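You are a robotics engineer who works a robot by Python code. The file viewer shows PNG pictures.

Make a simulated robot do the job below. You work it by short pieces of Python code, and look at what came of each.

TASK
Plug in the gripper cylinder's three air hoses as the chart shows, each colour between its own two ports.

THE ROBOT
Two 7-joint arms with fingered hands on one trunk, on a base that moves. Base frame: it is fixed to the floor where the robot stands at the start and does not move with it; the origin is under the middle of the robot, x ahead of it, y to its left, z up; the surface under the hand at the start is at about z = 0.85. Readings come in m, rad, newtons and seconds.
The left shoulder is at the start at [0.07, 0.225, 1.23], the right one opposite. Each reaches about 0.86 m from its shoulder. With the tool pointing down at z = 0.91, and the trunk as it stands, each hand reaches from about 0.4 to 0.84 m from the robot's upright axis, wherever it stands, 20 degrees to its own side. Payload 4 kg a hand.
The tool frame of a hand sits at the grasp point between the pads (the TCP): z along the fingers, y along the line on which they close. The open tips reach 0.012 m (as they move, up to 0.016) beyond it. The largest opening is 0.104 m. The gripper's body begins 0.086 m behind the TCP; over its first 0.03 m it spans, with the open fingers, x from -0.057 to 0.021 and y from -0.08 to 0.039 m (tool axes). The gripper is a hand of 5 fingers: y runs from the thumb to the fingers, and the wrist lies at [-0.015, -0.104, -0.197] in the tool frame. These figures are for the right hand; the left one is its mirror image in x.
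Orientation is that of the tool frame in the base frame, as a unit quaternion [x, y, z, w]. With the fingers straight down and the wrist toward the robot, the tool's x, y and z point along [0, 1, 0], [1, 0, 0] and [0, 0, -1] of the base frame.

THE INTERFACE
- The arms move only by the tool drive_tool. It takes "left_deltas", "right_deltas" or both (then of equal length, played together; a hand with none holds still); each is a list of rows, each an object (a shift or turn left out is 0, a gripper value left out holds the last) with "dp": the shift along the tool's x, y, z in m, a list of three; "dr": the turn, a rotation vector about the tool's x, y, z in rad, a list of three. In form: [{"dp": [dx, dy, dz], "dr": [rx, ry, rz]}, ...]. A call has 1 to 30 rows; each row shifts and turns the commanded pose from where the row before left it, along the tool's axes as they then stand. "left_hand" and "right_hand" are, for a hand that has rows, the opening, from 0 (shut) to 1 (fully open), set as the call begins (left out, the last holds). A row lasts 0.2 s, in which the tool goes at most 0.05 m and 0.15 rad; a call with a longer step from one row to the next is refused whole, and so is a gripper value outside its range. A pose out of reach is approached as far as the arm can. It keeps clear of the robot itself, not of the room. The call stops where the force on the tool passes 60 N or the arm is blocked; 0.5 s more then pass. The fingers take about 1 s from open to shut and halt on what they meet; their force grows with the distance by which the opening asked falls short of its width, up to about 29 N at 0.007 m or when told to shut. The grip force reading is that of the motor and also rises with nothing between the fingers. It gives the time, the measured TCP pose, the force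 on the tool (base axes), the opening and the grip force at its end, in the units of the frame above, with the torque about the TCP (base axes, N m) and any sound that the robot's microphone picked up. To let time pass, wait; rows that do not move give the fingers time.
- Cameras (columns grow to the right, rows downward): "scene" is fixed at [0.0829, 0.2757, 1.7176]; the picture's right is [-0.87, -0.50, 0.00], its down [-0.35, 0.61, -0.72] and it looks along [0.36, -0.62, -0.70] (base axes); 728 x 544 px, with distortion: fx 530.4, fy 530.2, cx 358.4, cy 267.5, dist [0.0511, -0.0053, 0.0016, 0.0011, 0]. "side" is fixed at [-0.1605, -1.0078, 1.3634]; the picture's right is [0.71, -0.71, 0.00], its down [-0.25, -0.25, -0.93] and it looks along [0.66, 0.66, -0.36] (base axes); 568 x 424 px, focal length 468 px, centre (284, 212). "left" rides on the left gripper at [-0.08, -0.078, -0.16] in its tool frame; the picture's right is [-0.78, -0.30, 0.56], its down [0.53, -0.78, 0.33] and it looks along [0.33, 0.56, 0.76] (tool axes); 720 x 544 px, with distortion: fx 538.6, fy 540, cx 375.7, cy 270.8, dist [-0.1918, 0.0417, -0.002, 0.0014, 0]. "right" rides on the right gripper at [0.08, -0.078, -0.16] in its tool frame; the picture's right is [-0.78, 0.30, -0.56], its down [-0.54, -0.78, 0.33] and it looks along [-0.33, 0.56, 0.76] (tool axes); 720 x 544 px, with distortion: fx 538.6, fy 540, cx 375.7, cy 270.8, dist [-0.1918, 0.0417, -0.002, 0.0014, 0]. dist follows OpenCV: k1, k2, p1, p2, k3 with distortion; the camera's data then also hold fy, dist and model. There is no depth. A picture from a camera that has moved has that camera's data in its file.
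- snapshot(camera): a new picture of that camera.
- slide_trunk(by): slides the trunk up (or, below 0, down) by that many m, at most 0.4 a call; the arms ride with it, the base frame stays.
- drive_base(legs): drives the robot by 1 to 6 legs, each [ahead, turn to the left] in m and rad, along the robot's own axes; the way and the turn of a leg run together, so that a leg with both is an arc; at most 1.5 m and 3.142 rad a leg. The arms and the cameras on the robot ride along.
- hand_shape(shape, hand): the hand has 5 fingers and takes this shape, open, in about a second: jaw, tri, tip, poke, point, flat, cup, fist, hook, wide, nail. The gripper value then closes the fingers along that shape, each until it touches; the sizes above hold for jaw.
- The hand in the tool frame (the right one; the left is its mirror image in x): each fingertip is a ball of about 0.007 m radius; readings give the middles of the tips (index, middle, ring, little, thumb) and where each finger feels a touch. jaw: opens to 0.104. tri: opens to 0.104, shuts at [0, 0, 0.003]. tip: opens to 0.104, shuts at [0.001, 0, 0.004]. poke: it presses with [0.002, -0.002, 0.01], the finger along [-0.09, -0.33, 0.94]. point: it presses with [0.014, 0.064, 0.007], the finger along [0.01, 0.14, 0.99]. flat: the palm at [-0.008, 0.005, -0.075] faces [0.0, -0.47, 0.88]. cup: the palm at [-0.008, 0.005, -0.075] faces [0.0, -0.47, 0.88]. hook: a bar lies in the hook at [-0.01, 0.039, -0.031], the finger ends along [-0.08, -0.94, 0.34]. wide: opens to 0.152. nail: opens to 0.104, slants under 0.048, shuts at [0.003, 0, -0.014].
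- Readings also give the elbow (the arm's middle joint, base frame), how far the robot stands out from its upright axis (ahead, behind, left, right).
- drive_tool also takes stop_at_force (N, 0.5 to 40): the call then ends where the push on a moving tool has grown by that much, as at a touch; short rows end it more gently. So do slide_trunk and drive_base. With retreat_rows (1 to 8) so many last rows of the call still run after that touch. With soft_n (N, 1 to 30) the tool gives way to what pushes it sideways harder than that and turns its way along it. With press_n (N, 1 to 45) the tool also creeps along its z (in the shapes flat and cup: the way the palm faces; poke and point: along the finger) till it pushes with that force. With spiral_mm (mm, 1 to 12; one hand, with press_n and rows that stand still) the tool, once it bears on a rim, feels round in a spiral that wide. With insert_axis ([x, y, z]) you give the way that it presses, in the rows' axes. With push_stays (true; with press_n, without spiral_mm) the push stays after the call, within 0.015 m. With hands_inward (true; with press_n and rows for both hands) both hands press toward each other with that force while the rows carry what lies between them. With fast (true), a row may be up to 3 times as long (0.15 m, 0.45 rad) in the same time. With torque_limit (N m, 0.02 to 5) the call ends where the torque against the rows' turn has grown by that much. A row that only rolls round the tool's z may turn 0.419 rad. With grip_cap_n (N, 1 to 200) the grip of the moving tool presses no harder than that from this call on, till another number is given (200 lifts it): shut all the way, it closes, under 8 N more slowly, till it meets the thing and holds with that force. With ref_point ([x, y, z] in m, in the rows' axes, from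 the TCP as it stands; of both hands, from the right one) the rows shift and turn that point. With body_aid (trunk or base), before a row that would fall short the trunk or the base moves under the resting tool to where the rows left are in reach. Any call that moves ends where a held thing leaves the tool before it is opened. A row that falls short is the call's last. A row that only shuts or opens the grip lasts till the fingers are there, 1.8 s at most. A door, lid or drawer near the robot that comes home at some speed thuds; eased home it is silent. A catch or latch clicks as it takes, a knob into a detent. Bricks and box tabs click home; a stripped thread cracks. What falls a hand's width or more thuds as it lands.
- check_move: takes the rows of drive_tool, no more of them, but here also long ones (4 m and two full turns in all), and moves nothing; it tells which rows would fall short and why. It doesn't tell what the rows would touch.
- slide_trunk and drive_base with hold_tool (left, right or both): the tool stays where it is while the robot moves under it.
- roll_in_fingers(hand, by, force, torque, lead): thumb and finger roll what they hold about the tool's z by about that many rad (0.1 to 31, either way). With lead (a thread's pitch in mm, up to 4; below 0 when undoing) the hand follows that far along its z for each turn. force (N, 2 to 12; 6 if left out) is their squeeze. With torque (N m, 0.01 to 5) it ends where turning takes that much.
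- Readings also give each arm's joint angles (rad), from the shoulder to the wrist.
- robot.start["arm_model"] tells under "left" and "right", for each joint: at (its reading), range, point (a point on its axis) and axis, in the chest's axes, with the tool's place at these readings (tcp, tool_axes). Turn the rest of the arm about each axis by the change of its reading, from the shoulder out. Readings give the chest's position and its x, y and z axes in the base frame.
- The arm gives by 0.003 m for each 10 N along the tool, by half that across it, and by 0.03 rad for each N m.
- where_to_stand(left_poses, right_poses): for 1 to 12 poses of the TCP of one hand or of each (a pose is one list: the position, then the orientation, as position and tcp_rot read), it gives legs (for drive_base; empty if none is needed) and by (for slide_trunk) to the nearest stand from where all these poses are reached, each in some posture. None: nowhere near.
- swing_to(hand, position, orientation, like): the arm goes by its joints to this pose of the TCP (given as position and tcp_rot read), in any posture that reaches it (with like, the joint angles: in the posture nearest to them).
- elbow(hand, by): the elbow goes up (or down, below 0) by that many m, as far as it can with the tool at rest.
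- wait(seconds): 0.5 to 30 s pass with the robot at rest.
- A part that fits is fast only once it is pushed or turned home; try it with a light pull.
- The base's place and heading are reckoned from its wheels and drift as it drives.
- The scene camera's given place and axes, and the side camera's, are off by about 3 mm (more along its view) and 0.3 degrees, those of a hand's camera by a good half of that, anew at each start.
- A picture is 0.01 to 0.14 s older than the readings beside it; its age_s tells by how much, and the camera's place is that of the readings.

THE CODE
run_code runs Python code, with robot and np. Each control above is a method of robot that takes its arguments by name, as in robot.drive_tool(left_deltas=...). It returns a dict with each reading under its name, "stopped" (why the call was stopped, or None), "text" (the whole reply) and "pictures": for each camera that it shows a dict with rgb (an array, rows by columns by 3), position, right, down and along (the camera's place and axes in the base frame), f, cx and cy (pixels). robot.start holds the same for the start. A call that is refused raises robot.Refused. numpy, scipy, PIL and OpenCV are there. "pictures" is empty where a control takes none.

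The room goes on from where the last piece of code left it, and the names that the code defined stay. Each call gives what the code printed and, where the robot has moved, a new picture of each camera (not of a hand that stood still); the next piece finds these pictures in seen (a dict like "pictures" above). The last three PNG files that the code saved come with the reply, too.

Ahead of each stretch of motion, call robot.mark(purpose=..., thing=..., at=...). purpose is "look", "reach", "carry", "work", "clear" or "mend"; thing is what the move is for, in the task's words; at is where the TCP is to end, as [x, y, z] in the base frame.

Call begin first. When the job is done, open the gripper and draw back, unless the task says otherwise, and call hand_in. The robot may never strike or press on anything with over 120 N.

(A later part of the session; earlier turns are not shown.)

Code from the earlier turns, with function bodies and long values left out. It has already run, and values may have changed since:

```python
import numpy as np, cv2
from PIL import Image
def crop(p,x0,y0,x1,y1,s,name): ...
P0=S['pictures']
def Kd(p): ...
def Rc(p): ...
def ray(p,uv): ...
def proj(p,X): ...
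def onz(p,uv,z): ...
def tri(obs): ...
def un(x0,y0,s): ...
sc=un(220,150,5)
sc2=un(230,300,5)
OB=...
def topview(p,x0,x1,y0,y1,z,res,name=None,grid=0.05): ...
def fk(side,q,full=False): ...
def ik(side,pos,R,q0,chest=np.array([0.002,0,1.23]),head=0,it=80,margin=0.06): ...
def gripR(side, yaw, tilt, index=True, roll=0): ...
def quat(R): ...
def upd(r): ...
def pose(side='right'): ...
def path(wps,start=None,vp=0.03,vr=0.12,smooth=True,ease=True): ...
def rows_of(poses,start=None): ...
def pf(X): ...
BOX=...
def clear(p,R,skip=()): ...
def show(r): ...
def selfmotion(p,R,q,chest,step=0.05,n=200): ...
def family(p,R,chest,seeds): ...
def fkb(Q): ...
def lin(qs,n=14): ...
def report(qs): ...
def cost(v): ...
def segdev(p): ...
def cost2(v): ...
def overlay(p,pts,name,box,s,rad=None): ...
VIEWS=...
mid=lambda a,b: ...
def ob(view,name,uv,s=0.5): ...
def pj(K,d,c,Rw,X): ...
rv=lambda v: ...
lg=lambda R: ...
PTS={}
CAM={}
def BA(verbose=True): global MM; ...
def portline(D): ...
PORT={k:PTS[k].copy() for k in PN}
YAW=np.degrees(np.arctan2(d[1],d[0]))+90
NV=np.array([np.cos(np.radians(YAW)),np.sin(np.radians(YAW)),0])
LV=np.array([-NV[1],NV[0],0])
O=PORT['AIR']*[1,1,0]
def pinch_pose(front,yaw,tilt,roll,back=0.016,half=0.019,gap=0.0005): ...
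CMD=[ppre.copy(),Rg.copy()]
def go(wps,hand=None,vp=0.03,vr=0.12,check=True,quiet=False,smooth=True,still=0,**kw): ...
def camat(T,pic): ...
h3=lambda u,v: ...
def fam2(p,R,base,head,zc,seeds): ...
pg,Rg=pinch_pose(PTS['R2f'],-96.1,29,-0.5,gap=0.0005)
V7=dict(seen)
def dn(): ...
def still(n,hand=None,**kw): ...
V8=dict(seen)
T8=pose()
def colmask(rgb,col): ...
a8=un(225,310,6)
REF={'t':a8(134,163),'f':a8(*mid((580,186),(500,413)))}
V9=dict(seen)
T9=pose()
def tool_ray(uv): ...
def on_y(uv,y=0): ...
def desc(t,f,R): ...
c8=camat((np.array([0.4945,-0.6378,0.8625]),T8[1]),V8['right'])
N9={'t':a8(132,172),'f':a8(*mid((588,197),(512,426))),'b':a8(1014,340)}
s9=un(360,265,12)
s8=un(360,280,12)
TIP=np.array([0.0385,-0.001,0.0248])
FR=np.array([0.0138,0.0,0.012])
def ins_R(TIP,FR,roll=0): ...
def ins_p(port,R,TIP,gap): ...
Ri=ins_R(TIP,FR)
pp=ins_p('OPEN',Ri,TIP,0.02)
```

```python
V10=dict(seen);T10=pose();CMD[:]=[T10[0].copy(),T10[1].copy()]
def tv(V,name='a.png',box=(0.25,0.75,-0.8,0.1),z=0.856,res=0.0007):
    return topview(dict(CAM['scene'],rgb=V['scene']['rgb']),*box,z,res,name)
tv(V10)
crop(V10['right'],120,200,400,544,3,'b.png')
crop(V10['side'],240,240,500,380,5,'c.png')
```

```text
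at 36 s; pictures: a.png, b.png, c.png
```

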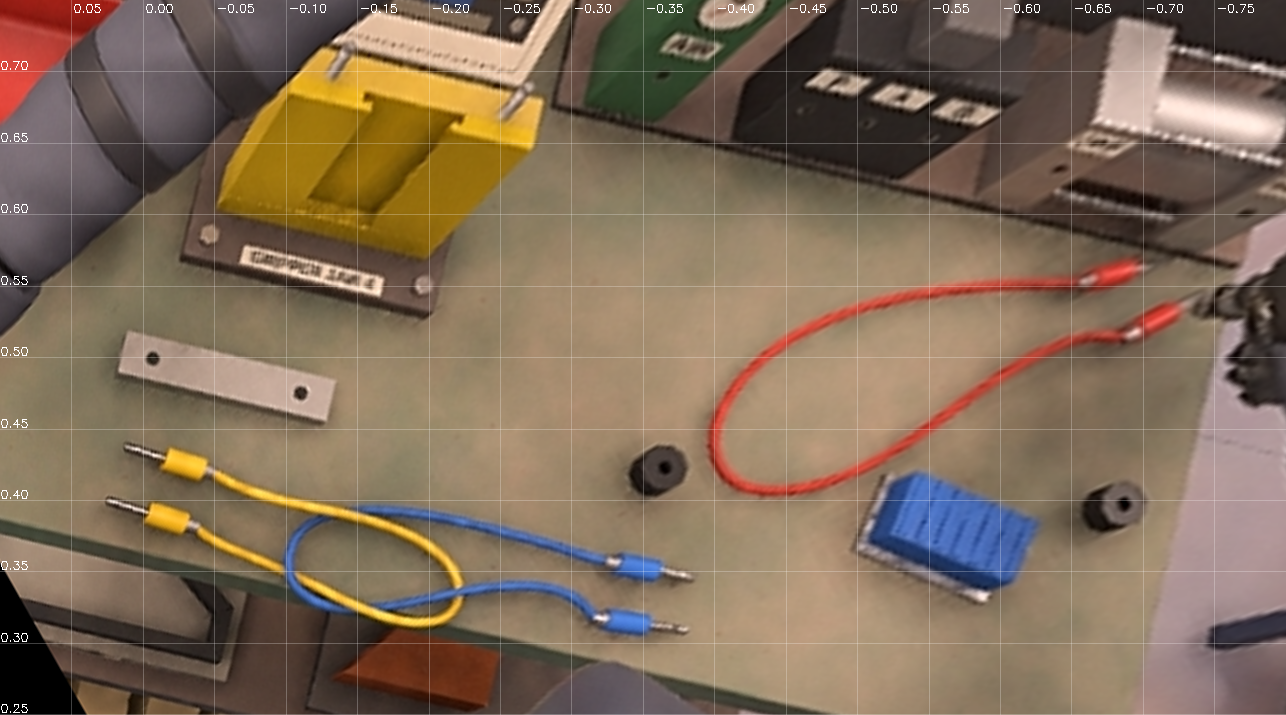

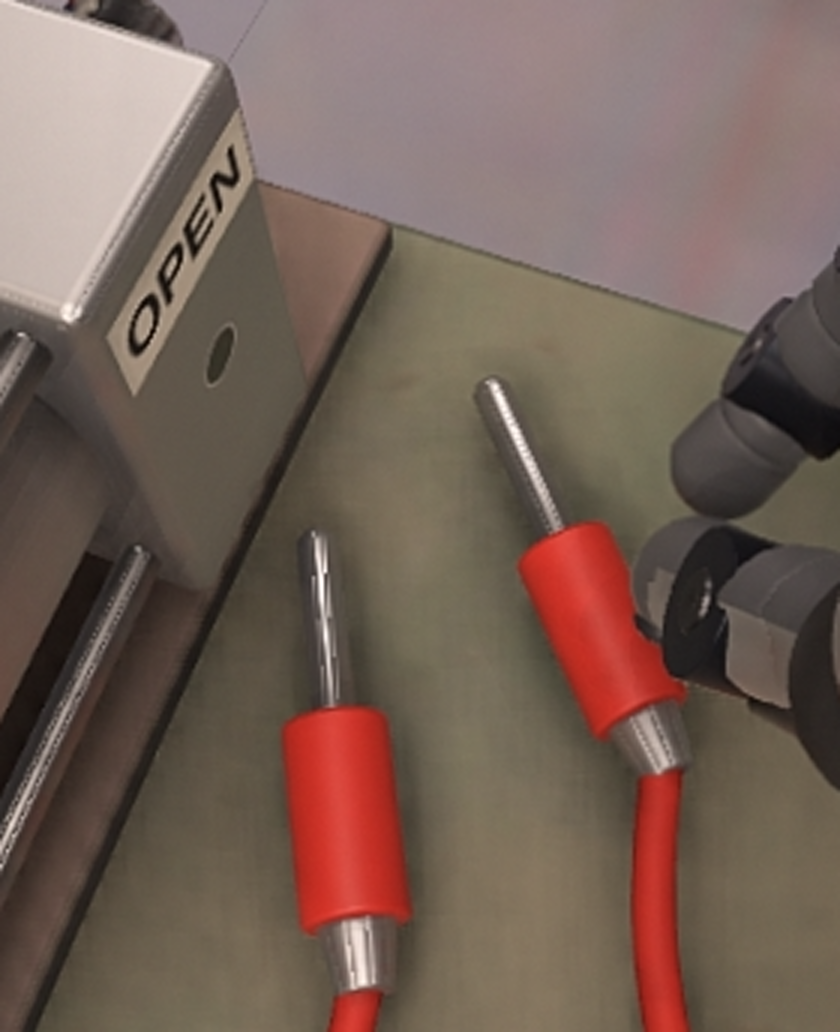

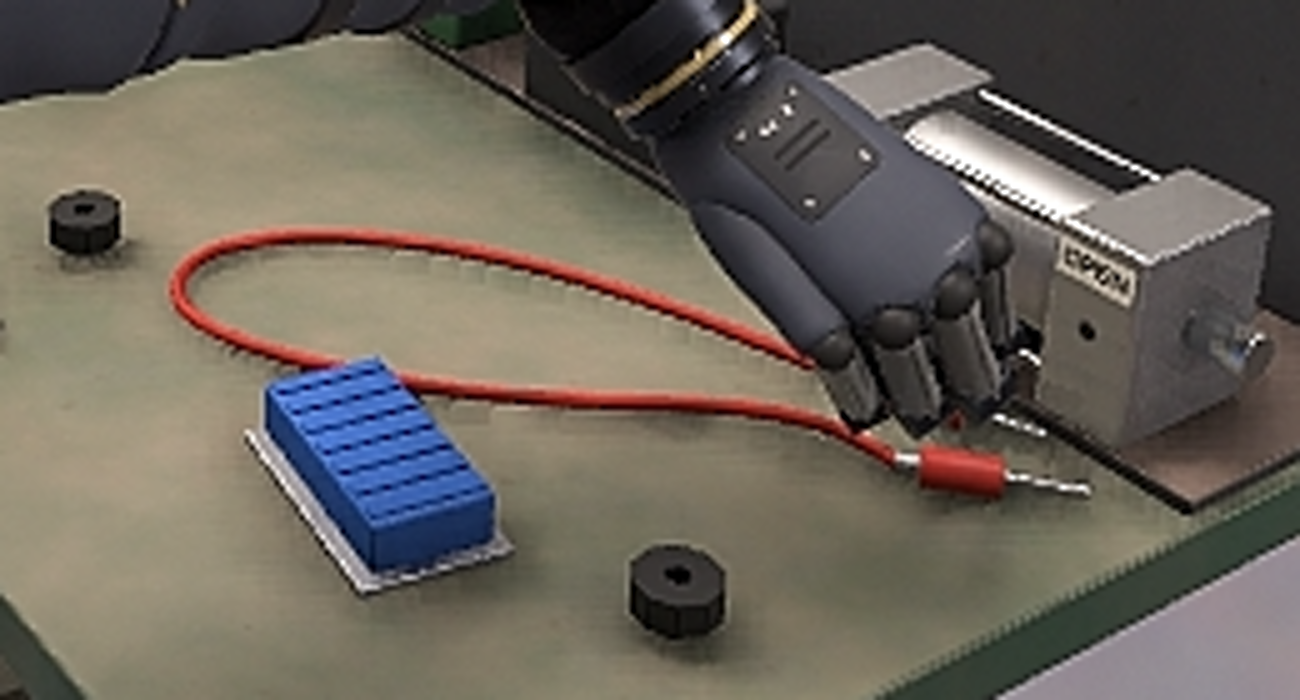

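```python
import time, os
print(os.cpu_count())
from scipy.interpolate import splprep,splev
from scipy.ndimage import map_coordinates,gaussian_filter
def trace(cam,rgb,uvs,col,z=0.853,n=60,refine=True):
    uvs=np.array(uvs,float);tck,_=splprep(uvs.T,s=0,k=min(3,len(uvs)-1));t=np.linspace(0,1,n)
    P=np.array(splev(t,tck)).T;D=np.array(splev(t,tck,der=1)).T;Nn=np.c_[-D[:,1],D[:,0]];Nn/=np.linalg.norm(Nn,axis=1)[:,None]
    if refine:
        m=colmask(rgb,col);s=np.linspace(-3,3,25)
        for i in range(1,n-1):
            q=P[i]+s[:,None]*Nn[i];v=map_coordinates(m,[q[:,1],q[:,0]],order=1);v=np.maximum(0,v-(v.min()+v.max())/2)
            if v.sum()>0 and v.max()>0.08: P[i]+=Nn[i]*np.clip((v@s)/v.sum(),-1,1)
    X=np.array([onz(cam,p,z) for p in P])
    tck,_=splprep(X[:,:2].T,s=n*0.0006**2);X=np.array(splev(np.linspace(0,1,400),tck)).T
    return X
cs=CAM['scene']
red0=trace(cs,P0['scene']['rgb'],[sc(*p) for p in [(816,405),(740,452),(640,502),(530,563),(445,628),(408,690),(412,738),(470,765),(560,738),(650,668),(715,580),(770,500),(820,458),(878,437)]],'red')
blu0=trace(cs,P0['scene']['rgb'],[sc2(*p) for p in [(803,226),(720,292),(620,382),(530,478),(478,560),(470,625),(500,670),(555,686),(620,660),(680,565),(725,450),(765,360),(815,305),(882,281)]],'blue')
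yel0=trace(cs,P0['scene']['rgb'],[sc2(*p) for p in [(277,712),(360,660),(450,580),(530,507),(610,455),(690,434),(742,455),(756,495),(725,550),(650,608),(540,676),(440,745),(352,793)]],'yellow')
for X in (red0,blu0,yel0): print(np.linalg.norm(np.diff(X,axis=0),axis=1).sum(),X[0],X[-1])
def tv2w(u,v,box=(0.25,0.75,-0.8,0.1),res=0.0007): return np.array([box[1]-v*res,box[3]-u*res])
red10=trace(cs,V10['scene']['rgb'],[proj(cs,np.r_[tv2w(*p),0.856]) for p in [(1080,282),(1000,284),(900,299),(800,335),(740,378),(714,435),(735,478),(785,491),(860,470),(940,420),(1010,370),(1070,342),(1125,335)]],'red')
print(np.linalg.norm(np.diff(red10,axis=0),axis=1).sum())
b10=un(120,200,3);VIEWS['h10']=(V10['right'],T10);ob('h10','OPEN',b10(221,355));ob('h10','pl1',b10(389,226),1.0)
s10=un(240,240,5)
ob('h10','R2qt',b10(492,395));ob('side','R2qt',s10(1084,489));ob('h10','R2qf',b10(*mid((519,568),(610,528))),.8);ob('side','R2qf',s10(1003,478),.8)
BA()
R2={k:onz(CAM['h10'],b10(*uv),0.8578) for k,uv in {'t':(492,395),'f':mid((519,568),(610,528)),'b':mid((596,738),(688,696))}.items()}
R1={k:onz(CAM['h10'],b10(*uv),0.8578) for k,uv in {'t':(315,548),'f':mid((283,728),(388,718)),'b':mid((301,928),(410,918))}.items()}
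for D in (R1,R2):
    d=D['t']-D['b'];print(D,np.degrees(np.arctan2(d[1],d[0])),np.linalg.norm(d),pf(D['f']))
print(PTS['R2qt'],PTS['R2qf'],PTS['OPEN'])
for k in ['B1tip','B1back','B2tip','B2back','Y1tip','Y1back','Y2tip','Y2back']: print(k,onz(cs,OB[k][0],0.8577))
crop(V9['side'],270,230,450,340,6,'a.png');crop(V7['side'],270,230,450,340,6,'b.png')
```

```text
2
0.6381967423073548 [ 0.5384 -0.6352] [ 0.5006 -0.6295]
0.49038745721251775 [ 0.3578 -0.3275] [ 0.3185 -0.3196]
0.4111726838198138 [ 0.4201 -0.0499] [ 0.3813 -0.0391]
0.6405667030240294
scene d [0.4 1.7 1.2] [-0.7 -1.3  1.2] res {}
side d [ 1.3  0.4 -2.9] [-3.9  4.6  3.2] res {}
h0 d [ 0.6 -0.7 -0.3] [ 0.8  0.9 -0.1] res {}
h1 d [-0.6 -0.3 -0.1] [-1.8 -2.   0.3] res {}
h2 d [ 0.2 -1.5  0.3] [-0.3  1.  -0.7] res {'pl1': [-1.2, -0.3]}
h3 d [ 0.1 -0.2  0.2] [0.6 0.6 1.3] res {}
h6 d [ 0.1 -0.6  0.4] [-0.1  0.2 -0.4] res {}
h7 d [ 0.7  0.4 -0.3] [-0.2 -0.6 -0.1] res {}
h10 d [ 0.6 -0.5  0.2] [ 1.1  0.2 -0.3] res {}
cost 25.640128896641226 M [ 0.2  1.  -0.7  0.7 -1.3  1.6] E [-2.   1.2  2.3 -0.9  1.6 -1.5]
{'t': array([ 0.5647, -0.7101,  0.8578]), 'f': array([ 0.5577, -0.6846,  0.8578]), 'b': array([ 0.5512, -0.6578,  0.8578])} -75.46622288125657 0.05393934197363232 [[-0.0233 -0.3696  0.8578]]
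{'t': array([ 0.5421, -0.7377,  0.8578]), 'f': array([ 0.5285, -0.7139,  0.8578]), 'b': array([ 0.5153, -0.6896,  0.8578])} -60.95001231982374 0.05506756750991629 [[-0.045  -0.4048  0.8578]]
[ 0.5421 -0.7375  0.8584] [ 0.5285 -0.7139  0.858 ] [ 0.5733 -0.7182  0.9003]
B1tip [ 0.3433 -0.3828  0.8577]
B1back [ 0.3569 -0.3243  0.8577]
B2tip [ 0.3086 -0.3786  0.8577]
B2back [ 0.3173 -0.3159  0.8577]
Y1tip [0.4375 0.0135 0.8577]
Y1back [ 0.4187 -0.0486  0.8577]
Y2tip [0.3995 0.0265 0.8577]
Y2back [ 0.3797 -0.0375  0.8577]
at 36 s; pictures: a.png, b.png
```

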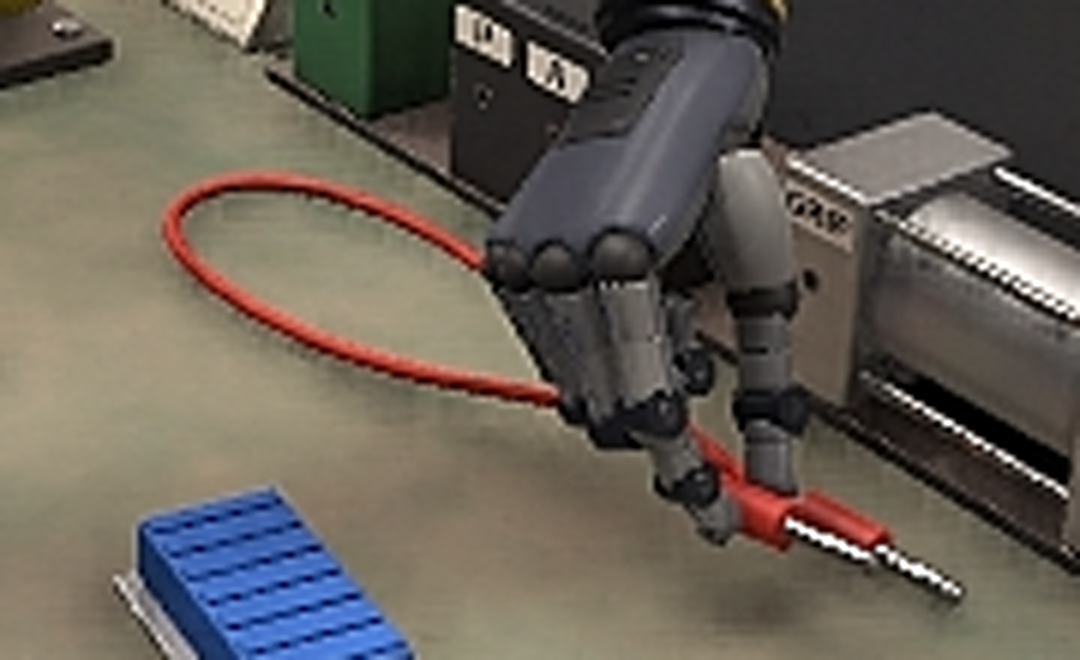

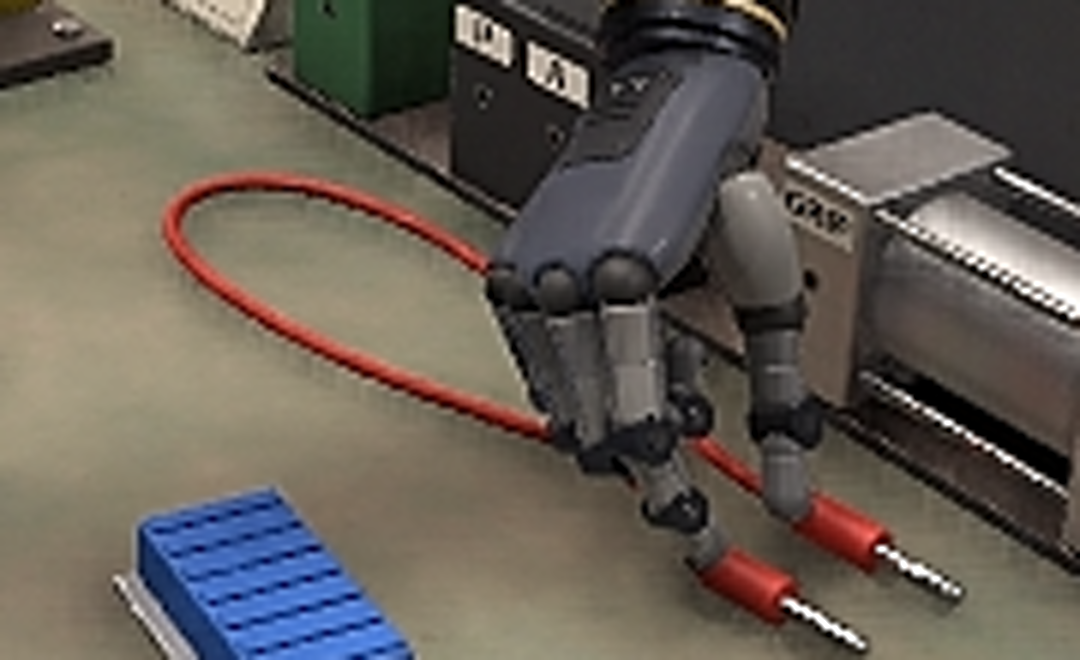

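```python
src=r'''
import numpy as np
from scipy.spatial.transform import Rotation as Rot
from scipy.linalg import cho_factor,cho_solve
def rv(v): return Rot.from_rotvec(v).as_matrix()
def lg(R): return Rot.from_matrix(R).as_rotvec()
def skew(v):
    S=np.zeros(v.shape[:-1]+(3,3));S[...,0,1]=-v[...,2];S[...,0,2]=v[...,1];S[...,1,0]=v[...,2];S[...,1,2]=-v[...,0];S[...,2,0]=-v[...,1];S[...,2,1]=v[...,0];return S
PLEN=0.068
class Hose:
    # links: plug1 (tip->back), n hose links, plug2 (back->tip); link x axis along the chain. units: weight per metre = 1
    def __init__(s,curve,yaw1,yaw2,seg=0.028,zt=0.85):
        L=np.r_[0,np.cumsum(np.linalg.norm(np.diff(curve,axis=0),axis=1))];n=int(round(L[-1]/seg));t=np.linspace(0,L[-1],n+1)
        P=np.c_[np.interp(t,L,curve[:,0]),np.interp(t,L,curve[:,1])]
        d=np.diff(P,axis=0);ang=np.r_[np.radians(yaw1)+np.pi,np.arctan2(d[:,1],d[:,0]),np.radians(yaw2)]
        s.len=np.r_[PLEN,np.linalg.norm(d,axis=1),PLEN];s.n=n+2
        s.R=rv(np.outer(ang,[0,0,1]));s.rest=np.einsum('nji,njk->nik',s.R[:-1],s.R[1:])
        s.p0=np.r_[P[0],zt+0.0075]-s.R[0][:,0]*PLEN
        lk=[];o=[];r=[];m=[]
        for i in range(s.n):
            if i in (0,s.n-1):
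                for a,rr,mm in [(0.003,.0028,.1),(0.016,.0028,.1),(0.033,.0075,.25),(0.044,.0075,.25),(0.055,.0075,.25),(0.064,.0045,.05)]:
                    lk.append(i);o.append(a if i==0 else PLEN-a);r.append(rr);m.append(-mm)
            else:
                for a in (np.arange(5)+.5)/5: lk.append(i);o.append(a*s.len[i]);r.append(.003);m.append(s.len[i]/5)
        s.lk=np.array(lk);s.o=np.array(o);s.r=np.array(r);s.m=np.array(m);s.hold={}
    def geo(s,p0=None,R=None):
        p0=s.p0 if p0 is None else p0;R=s.R if R is None else R
        N=p0+np.r_[np.zeros((1,3)),np.cumsum(R[:,:,0]*s.len[:,None],0)]
        return N,N[s.lk]+R[s.lk,:,0]*s.o[:,None]
    def jac(s):
        W=np.where(np.arange(s.n)[None]<s.lk[:,None],s.len[None],0.);W[np.arange(len(s.lk)),s.lk]=s.o
        J=-W[:,:,None,None]*skew(s.R[:,:,0])[None]
        return np.concatenate([np.tile(np.eye(3),(len(s.lk),1,1)),J.transpose(0,2,1,3).reshape(len(s.lk),3,-1)],2)
    def plug(s,e):
        N,_=s.geo()
        if e==0: return N[0]+s.R[0][:,0]*0.046,s.R[0]@np.diag([-1,-1,1])
        return N[-1]-s.R[-1][:,0]*0.046,s.R[-1].copy()
class Sim:
    def __init__(s,hoses,EI=1.5e-3,mu=0.5,mp=0.2,GJ=0.8,obst=(),zt=0.85,muh=0.4):
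        s.h=hoses;s.EI=EI;s.mu=mu;s.mp=mp;s.GJ=GJ;s.obst=list(obst);s.zt=zt;s.kc=300.;s.force={};s.muh=muh;s.roll=True
    def sdf(s,ob,X):
        name,kind,c,yaw,half=ob;Rz=rv([0,0,yaw]);q=(X-c)@Rz
        if kind=='box':
            a=np.abs(q)-half;o=np.maximum(a,0);d=np.linalg.norm(o,axis=1);ins=d<1e-9
            g=np.where(ins[:,None],np.eye(3)[a.argmax(1)],o/(d[:,None]+1e-12))*np.sign(q+1e-12);d=np.where(ins,a.max(1),d)
        else:
            rr=np.linalg.norm(q[:,:2],axis=1)+1e-12;a=np.c_[rr-half[0],np.abs(q[:,2])-half[2]];o=np.maximum(a,0);d=np.linalg.norm(o,axis=1);ins=d<1e-9
            g2=np.where(ins[:,None],np.eye(2)[a.argmax(1)],o/(d[:,None]+1e-12));d=np.where(ins,a.max(1),d)
            g=np.c_[q[:,:2]/rr[:,None]*g2[:,:1],g2[:,1]*np.sign(q[:,2]+1e-12)]
        return d,g@Rz.T
    def step(s,iters=8,visc=0.02):
        H_=s.h;off=np.r_[0,np.cumsum([3+3*h.n for h in H_])];po=np.r_[0,np.cumsum([len(h.lk) for h in H_])]
        X0=np.vstack([h.geo()[1] for h in H_]);R0=[h.R.copy() for h in H_]
        rad=np.concatenate([h.r for h in H_]);m=np.concatenate([np.where(h.m<0,-h.m*s.mp,h.m) for h in H_])
        hid=np.concatenate([np.full(len(h.lk),i) for i,h in enumerate(H_)]);lk=np.concatenate([h.lk for h in H_])
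        pairok=np.triu((hid[:,None]!=hid[None])|(np.abs(lk[:,None]-lk[None])>2),1);D=off[-1];M=len(m)
        Dm=np.linalg.norm(X0[:,None]-X0[None],axis=2);I,K=np.nonzero(pairok&(Dm<rad[:,None]+rad[None]+0.012))
        for it in range(iters):
            X=np.vstack([h.geo()[1] for h in H_]);J=np.zeros((M,3,D));H=np.zeros((D,D));g=np.zeros(D);dR=np.zeros((M,3));JR=np.zeros((M,3,D))
            for k,h in enumerate(H_):
                J[po[k]:po[k+1],:,off[k]:off[k+1]]=h.jac()
                dR[po[k]:po[k+1]]=lg(h.R@R0[k].transpose(0,2,1))[h.lk]
                for a in range(3): JR[np.arange(po[k],po[k+1]),a,off[k]+3+3*h.lk+a]=1
                th=lg(np.einsum('nji,nkj,nkl->nil',h.rest,h.R[:-1],h.R[1:]));ls=h.len[1]
                for i in range(h.n-1):
                    kk=s.EI/ls*np.array([s.GJ,1,1])*(1.0)
                    Kw=h.R[i+1]@np.diag(kk)@h.R[i+1].T;t=h.R[i+1]@(kk*th[i]);a=off[k]+3+3*i;b=a+3
                    g[a:b]-=t;g[b:b+3]+=t;H[a:b,a:b]+=Kw;H[b:b+3,b:b+3]+=Kw;H[a:b,b:b+3]-=Kw;H[b:b+3,a:b]-=Kw
                for e,(tp,tR,spin) in h.hold.items():
                    p,R=h.plug(e);i=0 if e==0 else h.n-1;j=po[k]+(3 if e==0 else len(h.lk)-3);pj=p+R[:,0]*0.002
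                    Jp=J[j];g+=Jp.T@(500*(pj-tp-tR[:,0]*0.002));H+=500*Jp.T@Jp;a=off[k]+3+3*i
                    Kw=5*np.eye(3)-(5-1e-5)*spin*np.outer(tR[:,0],tR[:,0])
                    err=np.cross(tR[:,0],R[:,0]) if spin else lg(R@tR.T)
                    g[a:a+3]+=Kw@err;H[a:a+3,a:a+3]+=Kw
                    s.force[('hold',k,e)]=(500*(pj-tp-tR[:,0]*0.002),Kw@err)
            g+=J[:,2].T@m
            Jf=J.reshape(-1,D);w=np.repeat(visc*m/0.005,3);H+=(Jf*w[:,None]).T@Jf;g+=Jf.T@(w*(X-X0).ravel());H+=1e-5*np.eye(D)
            def contact(Jr,Jc,dx,d,n,mu,kc):
                # smooth penalty
                sm=0.0002;u=np.clip(-d/sm,-30,200);f=kc*sm*np.logaddexp(0,u);kk=kc/(1+np.exp(-u-1.5))
                Jn=np.einsum('ma,mad->md',n,Jr);nonlocal g,H
                g-=Jn.T@f;H+=(Jn*kk[:,None]).T@Jn
                Pt=np.eye(3)-n[:,:,None]*n[:,None,:];dt=np.einsum('mab,mb->ma',Pt,dx);nn=np.sqrt((dt**2).sum(1)+0.00005**2)
                wf=mu*np.minimum(f,0.5)/nn;Jt=np.einsum('mab,mbd->mad',Pt,Jc).reshape(-1,D);w3=np.repeat(wf,3)
                g+=Jt.T@(w3*dt.ravel());H+=(Jt*w3[:,None]).T@Jt
                return f[:,None]*n-wf[:,None]*dt
            d=X[:,2]-rad-s.zt;i=np.nonzero(d<0.002)[0]
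            if len(i):
                n=np.tile([0,0,1.],(len(i),1));arm=-n*rad[i,None]*s.roll
                contact(J[i],J[i]-skew(arm)@JR[i],X[i]-X0[i]+np.cross(dR[i],arm),d[i],n,s.mu,30.)
            for ob in s.obst:
                d,n=s.sdf(ob,X);d=d-rad;i=np.nonzero(d<0.002)[0];F=np.zeros(3)
                if len(i): F=-contact(J[i],J[i],X[i]-X0[i],d[i],n[i],s.muh,100.).sum(0)
                s.force[ob[0]]=(F,d.min())
            if len(I):
                v=X[I]-X[K];dd=np.linalg.norm(v,axis=1);d=dd-rad[I]-rad[K]-0.001;i=np.nonzero(d<0.0015)[0]
                if len(i): Jr=J[I[i]]-J[K[i]];contact(Jr,Jr,(X-X0)[I[i]]-(X-X0)[K[i]],d[i],v[i]/dd[i,None],s.muh,100.)
            dq=-np.linalg.solve(H,g);mx=np.abs(Jf@dq).max()
            if mx>0.0015: dq*=0.0015/mx
            for k,h in enumerate(H_):
                q=dq[off[k]:off[k+1]];h.p0=h.p0+q[:3];h.R=rv(q[3:].reshape(-1,3))@h.R
    def move(s,k,e,tp,tR,spin=0,ds=0.003,cb=None,iters=7):
        h=s.h[k];p,R=h.hold[e][:2] if e in h.hold else h.plug(e);w=lg(tR@R.T);n=int(np.ceil(max(np.linalg.norm(tp-p)/ds,np.linalg.norm(w)*0.15/ds,1)))
        for t in np.arange(1,n+1)/n:
            h.hold[e]=(p+(tp-p)*t,rv(w*t)@R,spin);s.step(iters)
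            if cb: cb(s)
    def settle(s,n=10,cb=None):
        for i in range(n):
            s.step(6)
            if cb: cb(s)
'''
os.environ['OMP_NUM_THREADS']='1'
exec(src,RS:={})
import copy
Hose,Sim=RS['Hose'],RS['Sim']
yr=np.radians(YAW)
def pbox(name,a,b):
    a=np.array(a,float);b=np.array(b,float);c=(a+b)/2;return (name,'box',O+c[0]*NV+c[1]*LV+[0,0,c[2]],yr,(b-a)/2)
for uv in [(481,113),(641,213)]: print(onz(CAM['h3'],uv,0.853))
for uv in [(541,35),(686,121),(659,181),(501,83)]: print(onz(CAM['h3'],uv,0.877))
```

```text
[ 0.3806 -0.6113  0.853 ]
[ 0.4181 -0.5212  0.853 ]
[ 0.3388 -0.5889  0.877 ]
[ 0.3713 -0.5069  0.877 ]
[ 0.4141 -0.5248  0.877 ]
[ 0.3796 -0.6074  0.877 ]
at 36 s; pictures: none, as the robot has not moved
```

```python
OBST=[pbox(k,*BOX[k]) for k in ['reg','valve','cyl','jaw']]+[pbox('plate',[-0.004,-0.447,0.8],[0.13,0.044,0.855]),pbox('jawbase',[-0.162,0.095,0.8],[-0.04,0.275,0.857]),
 ('pad','box',np.array([0.378,-0.557,0.85]),np.radians(68),np.array([0.045,0.023,0.027])),('nut1','cyl',np.array([0.4166,-0.355,0.86]),0,np.array([0.0155,0,0.0098])),('nut2','cyl',np.array([0.3923,-0.670,0.86]),0,np.array([0.0155,0,0.0098])),
 ('strip','box',np.array([0.487,-0.058,0.85]),np.radians(79),np.array([0.073,0.015,0.006]))]
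def Ryp(yaw,pitch=0,roll=0): return Rot.from_euler('ZYX',[yaw,-pitch,roll],degrees=True).as_matrix()
def canvas(box=(0.25,0.72,-0.8,0.1),res=0.0008):
    im=np.full((int((box[1]-box[0])/res),int((box[3]-box[2])/res),3),235,'u1');w=lambda X:np.round(np.c_[(box[3]-X[:,1])/res,(box[1]-X[:,0])/res]).astype(np.int32)
    for n,kind,c,yaw,h in OBST:
        if kind=='box': pts=c+(np.array([[1,1,0],[1,-1,0],[-1,-1,0],[-1,1,0]])*h)@rv([0,0,yaw]).T
        else: a=np.linspace(0,6.28,20);pts=c+h[0]*np.c_[np.cos(a),np.sin(a),0*a]
        cv2.polylines(im,[w(pts)],True,(60,60,60),1)
    e=O+np.array([-0.372,-0.372,0.2])[:,None]*NV+np.array([0.55,-0.447,-0.447])[:,None]*LV;cv2.polylines(im,[w(e)],False,(0,120,0),1)
    return im,w
def draw(im,w,h,col,th=1):
    N,_=h.geo();cv2.polylines(im,[w(N)],False,col,th,cv2.LINE_AA)
    for e in (0,1):
        p,R=h.plug(e);cv2.polylines(im,[w(np.array([p+R[:,0]*0.016,p-R[:,0]*0.012]))],False,col,th+5,cv2.LINE_AA)
im,w=canvas();cv2.polylines(im,[w(red10)],False,(0,0,0),3)
t0=time.time();SR={}
for (EI,mu,mp),col in zip([(1.5e-3,0.5,0.2),(4e-3,0.5,0.2),(4e-3,0.5,0.05),(1e-2,0.5,0.2)],[(255,0,0),(0,150,0),(0,0,255),(200,0,200)]):
    h=Hose(red0,-95,-96);s=Sim([h],EI,mu,mp,obst=OBST);s.settle(3)
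    p,R=h.plug(1)
    s.move(0,1,p+[-0.003,0,0.03],R);N,_=h.geo();print(EI,mu,mp,'lift z',((N[::-1,2]-0.853)*1e3).round()[:14])
    s.move(0,1,np.array([0.49,-0.675,0.905]),Ryp(-58));s.move(0,1,np.array([0.508,-0.701,0.901]),Ryp(-15));print(s.force[('hold',0,1)],s.force['pad'])
    h.hold.clear();s.settle(40);draw(im,w,h,col);SR[EI,mp]=s
print(time.time()-t0)
Image.fromarray(im).save('a.png')
```

```text
0.0015 0.5 0.2 lift z [32. 31. 26. 20. 14.  9.  5.  2.  0. -0. -0. -0. -0. -0.]
(array([ 0.1203,  0.2431, -0.397 ]), array([-0.0061, -0.012 , -0.0314])) (array([0., 0., 0.]), np.float64(0.04047158908643331))
0.004 0.5 0.2 lift z [32. 31. 28. 23. 19. 14. 10.  6.  3.  1.  0. -0. -0. -0.]
(array([ 0.1621,  0.408 , -0.4536]), array([-0.0089, -0.0202, -0.0608])) (array([-0.0683, -0.1334,  0.0188]), np.float64(-0.00125325617111077))
0.004 0.5 0.05 lift z [35. 32. 28. 24. 19. 14. 10.  6.  3.  1.  0. -0. -0. -0.]
(array([ 0.1756,  0.2926, -0.2849]), array([-0.0093, -0.0206, -0.0564])) (array([-0.0502, -0.1059,  0.0099]), np.float64(-0.0010865629025617477))
0.01 0.5 0.2 lift z [32. 30. 28. 25. 22. 18. 14. 10.  7.  4.  2.  0. -1. -0.]
(array([ 0.3081,  1.3066, -0.6062]), array([-0.0155, -0.034 , -0.1567])) (array([-0.4485, -0.9721,  0.0467]), np.float64(-0.006724339337462197))
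30.784132480621338
at 36 s; pictures: a.png
```

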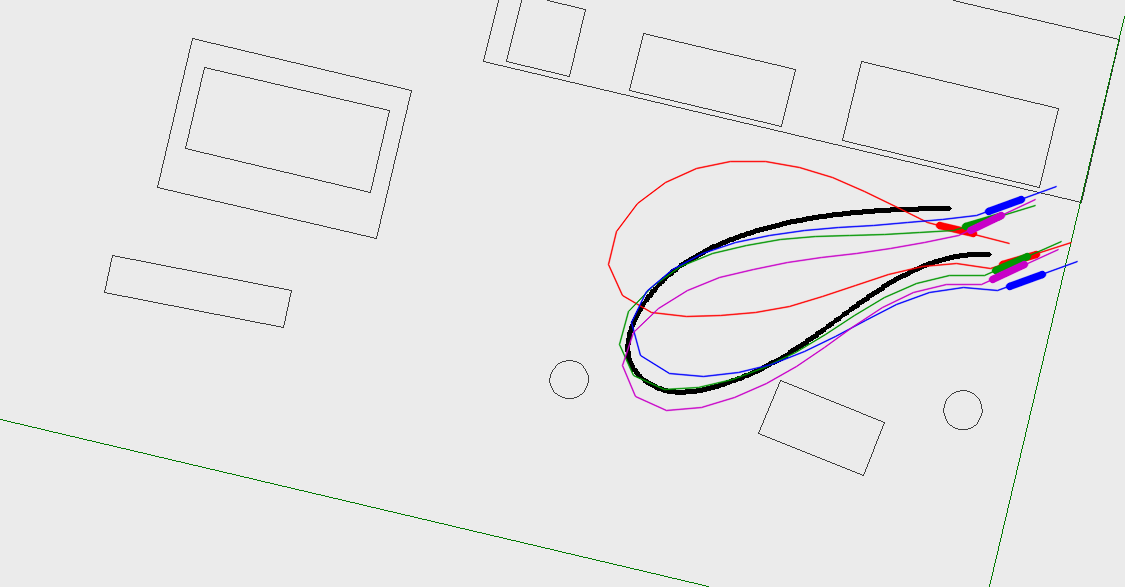

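```python
def from_obs(curve0,y10,y20,curve,y1,y2):
    h0=Hose(curve0,y10,y20);L=np.linalg.norm(np.diff(curve,axis=0),axis=1).sum();h=Hose(curve,y1,y2,seg=L/(h0.n-2));h.rest=h0.rest;return h
def run(s,k,e,wps,spin=0,track=('nut1','nut2','pad','strip'),im=None,cols=None):
    mx={n:[0,1] for n in track};mt=[0,0]
    def cb(s):
        for n in track: F,d=s.force[n];mx[n][0]=max(mx[n][0],np.linalg.norm(F));mx[n][1]=min(mx[n][1],d)
        f,t=s.force[('hold',k,e)];mt[0]=max(mt[0],np.linalg.norm(f));mt[1]=max(mt[1],np.linalg.norm(t))
    for i,(p,*a) in enumerate(wps):
        s.move(k,e,np.array(p,float),Ryp(*a),spin,cb=cb)
        if im is not None:
            for kk,h in enumerate(s.h):
                c=np.array(cols[kk]);f=(i+1)/len(wps);draw(im[0],im[1],h,tuple(int(x) for x in c*f+220*(1-f)),1+(i==len(wps)-1))
    print('  ',{n:(round(v[0],2),round(v[1],3)) for n,v in mx.items()},'F,M',np.round(mt,3))
    for h in s.h:
        for e_ in (0,1):
            p,R=h.plug(e_);print('   plug',e_,p.round(3),'yaw %.0f'%np.degrees(np.arctan2(R[1,0],R[0,0])),'pitch %.0f'%np.degrees(np.arcsin(R[2,0])),'n,l',pf(p)[0,:2].round(3))
h=from_obs(red0,-95,-96,red10,-75.5,-61);h.p0[:2]+=R1['b'][:2]+0.012*np.array([0.25,-0.97])-h.plug(0)[0][:2]
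S10=Sim([h],3.5e-3,0.5,0.12,obst=OBST);S10.settle(8)
print(h.plug(0)[0],h.plug(1)[0])
ims=[]
pO=PORT['OPEN']-0.016*NV
sA=copy.deepcopy(S10);im=canvas((0.2,0.72,-0.8,-0.2))
run(sA,0,1,[([0.485,-0.705,0.8578],-60)],im=im,cols=[(0,0,0)]);sA.h[0].hold.clear();sA.settle(8);draw(*im,sA.h[0],(0,150,0));ims.append(im[0])
for wps in [[([0.485,-0.70,0.91],-60),(pO-0.05*NV,-13),(pO,-13)],
            [([0.485,-0.69,0.98],-60,-10),([0.50,-0.58,1.02],-35,-15),([0.53,-0.55,0.98],-5,-10),([0.53,-0.6,0.92],-13),(pO-0.05*NV,-13),(pO,-13)],
            [([0.485,-0.70,1.0],-60,-15),([0.50,-0.68,1.05],-13,-20),(pO-0.05*NV,-13),(pO,-13)]]:
    s=copy.deepcopy(sA);im=canvas((0.2,0.72,-0.8,-0.2));run(s,0,1,wps,im=im,cols=[(255,0,0)]);ims.append(im[0])
Image.fromarray(np.vstack([np.hstack(ims[:2]),np.hstack(ims[2:])])).save('a.png')
```

```text
[ 0.555  -0.6702  0.8556] [ 0.5226 -0.699   0.8556]
   {'nut1': (0, np.float64(0.018)), 'nut2': (0, np.float64(0.064)), 'pad': (0, np.float64(0.004)), 'strip': (0, np.float64(0.255))} F,M [0.235 0.015]
   plug 0 [ 0.555 -0.671  0.856] yaw -69 pitch 2 n,l [-0.029 -0.357]
   plug 1 [ 0.485 -0.705  0.857] yaw -60 pitch 0 n,l [-0.089 -0.406]
   {'nut1': (0, np.float64(0.018)), 'nut2': (0, np.float64(0.058)), 'pad': (np.float64(0.42), np.float64(-0.004)), 'strip': (0, np.float64(0.255))} F,M [2.122 0.11 ]
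   plug 0 [ 0.557 -0.678  0.856] yaw -71 pitch 2 n,l [-0.025 -0.363]
   plug 1 [ 0.554 -0.715  0.9  ] yaw -14 pitch 0 n,l [-0.02 -0.4 ]
   {'nut1': (0, np.float64(0.002)), 'nut2': (0, np.float64(0.047)), 'pad': (np.float64(0.3), np.float64(-0.002)), 'strip': (0, np.float64(0.25))} F,M [2.248 0.087]
   plug 0 [ 0.549 -0.67   0.856] yaw -61 pitch 0 n,l [-0.035 -0.357]
   plug 1 [ 0.554 -0.715  0.9  ] yaw -14 pitch 0 n,l [-0.02 -0.4 ]
   {'nut1': (0, np.float64(0.018)), 'nut2': (0, np.float64(0.013)), 'pad': (np.float64(0.21), np.float64(-0.002)), 'strip': (0, np.float64(0.255))} F,M [2.252 0.075]
   plug 0 [ 0.541 -0.685  0.856] yaw -43 pitch 3 n,l [-0.039 -0.374]
   plug 1 [ 0.554 -0.715  0.9  ] yaw -14 pitch 0 n,l [-0.02 -0.4 ]
at 36 s; pictures: a.png
```

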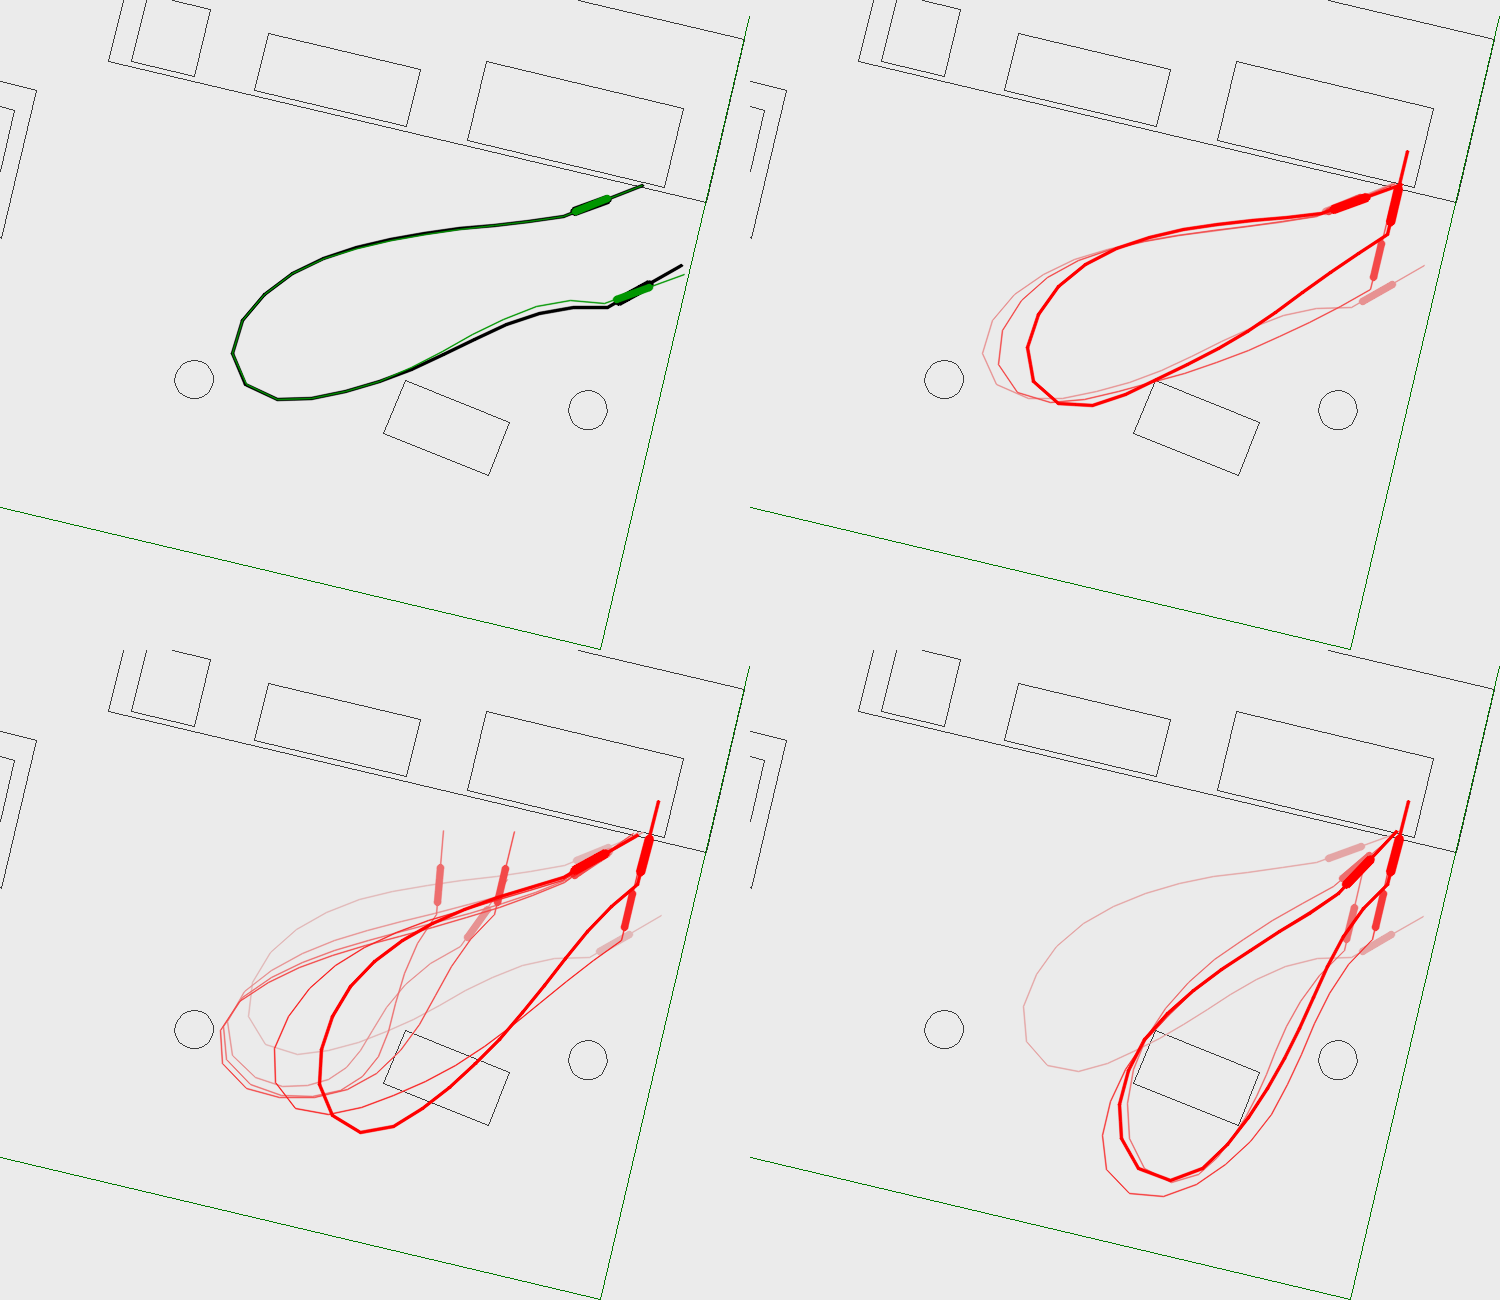

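```python
pA=PORT['A']-0.016*NV
ims=[]
def trial(s0,legs,box=(0.2,0.72,-0.8,-0.2),cols=[(255,0,0)]):
    s=copy.deepcopy(s0);im=canvas(box)
    for k,e,wps,keep in legs:
        run(s,k,e,wps,im=im,cols=cols)
        if keep: s.h[k].hold[e]=s.h[k].hold[e][:2]+(0,)
        else: s.h[k].hold.pop(e);s.settle(10)
    ims.append(im[0]);return s
sB=trial(sA,[(0,1,[([0.485,-0.69,0.96],-60,-10),([0.54,-0.52,1.0],-30,-10),(pA-0.05*NV,-13),(pA,-13)],1)])
sC=trial(sA,[(0,1,[([0.485,-0.68,1.05],-60,-20),([0.48,-0.55,1.18],-35,-25),([0.50,-0.48,1.15],-13,-20),([0.52,-0.55,0.98],-13,-10),(pO-0.05*NV,-13),(pO,-13)],1)])
sD=trial(sA,[(0,0,[([0.52,-0.675,0.8578],-70)],0),(0,0,[([0.52,-0.66,0.95],-65,-10),([0.55,-0.52,1.0],-25,-15),(pA-0.05*NV,-13),(pA,-13)],1)])
sE=trial(sD,[(0,1,[(sD.h[0].plug(1)[0]+[0,0,0.07],-40,-5),(pO-0.05*NV,-13),(pO,-13)],1)])
Image.fromarray(np.vstack([np.hstack(ims[:2]),np.hstack(ims[2:])])).save('a.png')
```

```text
{'nut1': (np.float64(0.37), np.float64(-0.002)), 'nut2': (0, np.float64(0.067)), 'pad': (0, np.float64(0.004)), 'strip': (0, np.float64(0.238))} F,M [3.269 0.04 ]
   plug 0 [ 0.523 -0.623  0.856] yaw -53 pitch 2 n,l [-0.071 -0.318]
   plug 1 [ 0.611 -0.461  0.901] yaw -13 pitch 0 n,l [-0.022 -0.14 ]
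   {'nut1': (0, np.float64(0.017)), 'nut2': (0, np.float64(0.023)), 'pad': (np.float64(0.3), np.float64(-0.002)), 'strip': (0, np.float64(0.255))} F,M [2.836 0.08 ]
   plug 0 [ 0.537 -0.667  0.855] yaw -45 pitch 0 n,l [-0.047 -0.357]
   plug 1 [ 0.553 -0.715  0.9  ] yaw -14 pitch 0 n,l [-0.021 -0.4  ]
   {'nut1': (0, np.float64(0.017)), 'nut2': (0, np.float64(0.067)), 'pad': (0, np.float64(0.004)), 'strip': (0, np.float64(0.254))} F,M [0.257 0.009]
   plug 0 [ 0.52  -0.675  0.857] yaw -70 pitch 0 n,l [-0.062 -0.369]
   plug 1 [ 0.485 -0.704  0.856] yaw -70 pitch 2 n,l [-0.09  -0.405]
   {'nut1': (np.float64(1.15), np.float64(-0.003)), 'nut2': (0, np.float64(0.066)), 'pad': (0, np.float64(0.006)), 'strip': (0, np.float64(0.157))} F,M [2.717 0.052]
   plug 0 [ 0.612 -0.462  0.901] yaw -13 pitch 0 n,l [-0.021 -0.14 ]
   plug 1 [ 0.492 -0.688  0.856] yaw -94 pitch 1 n,l [-0.087 -0.388]
   {'nut1': (np.float64(1.56), np.float64(-0.003)), 'nut2': (0, np.float64(0.065)), 'pad': (0, np.float64(0.011)), 'strip': (0, np.float64(0.169))} F,M [4.389 0.172]
   plug 0 [ 0.612 -0.461  0.901] yaw -13 pitch 0 n,l [-0.022 -0.14 ]
   plug 1 [ 0.553 -0.71   0.9  ] yaw -15 pitch 0 n,l [-0.022 -0.396]
at 36 s; pictures: a.png
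```

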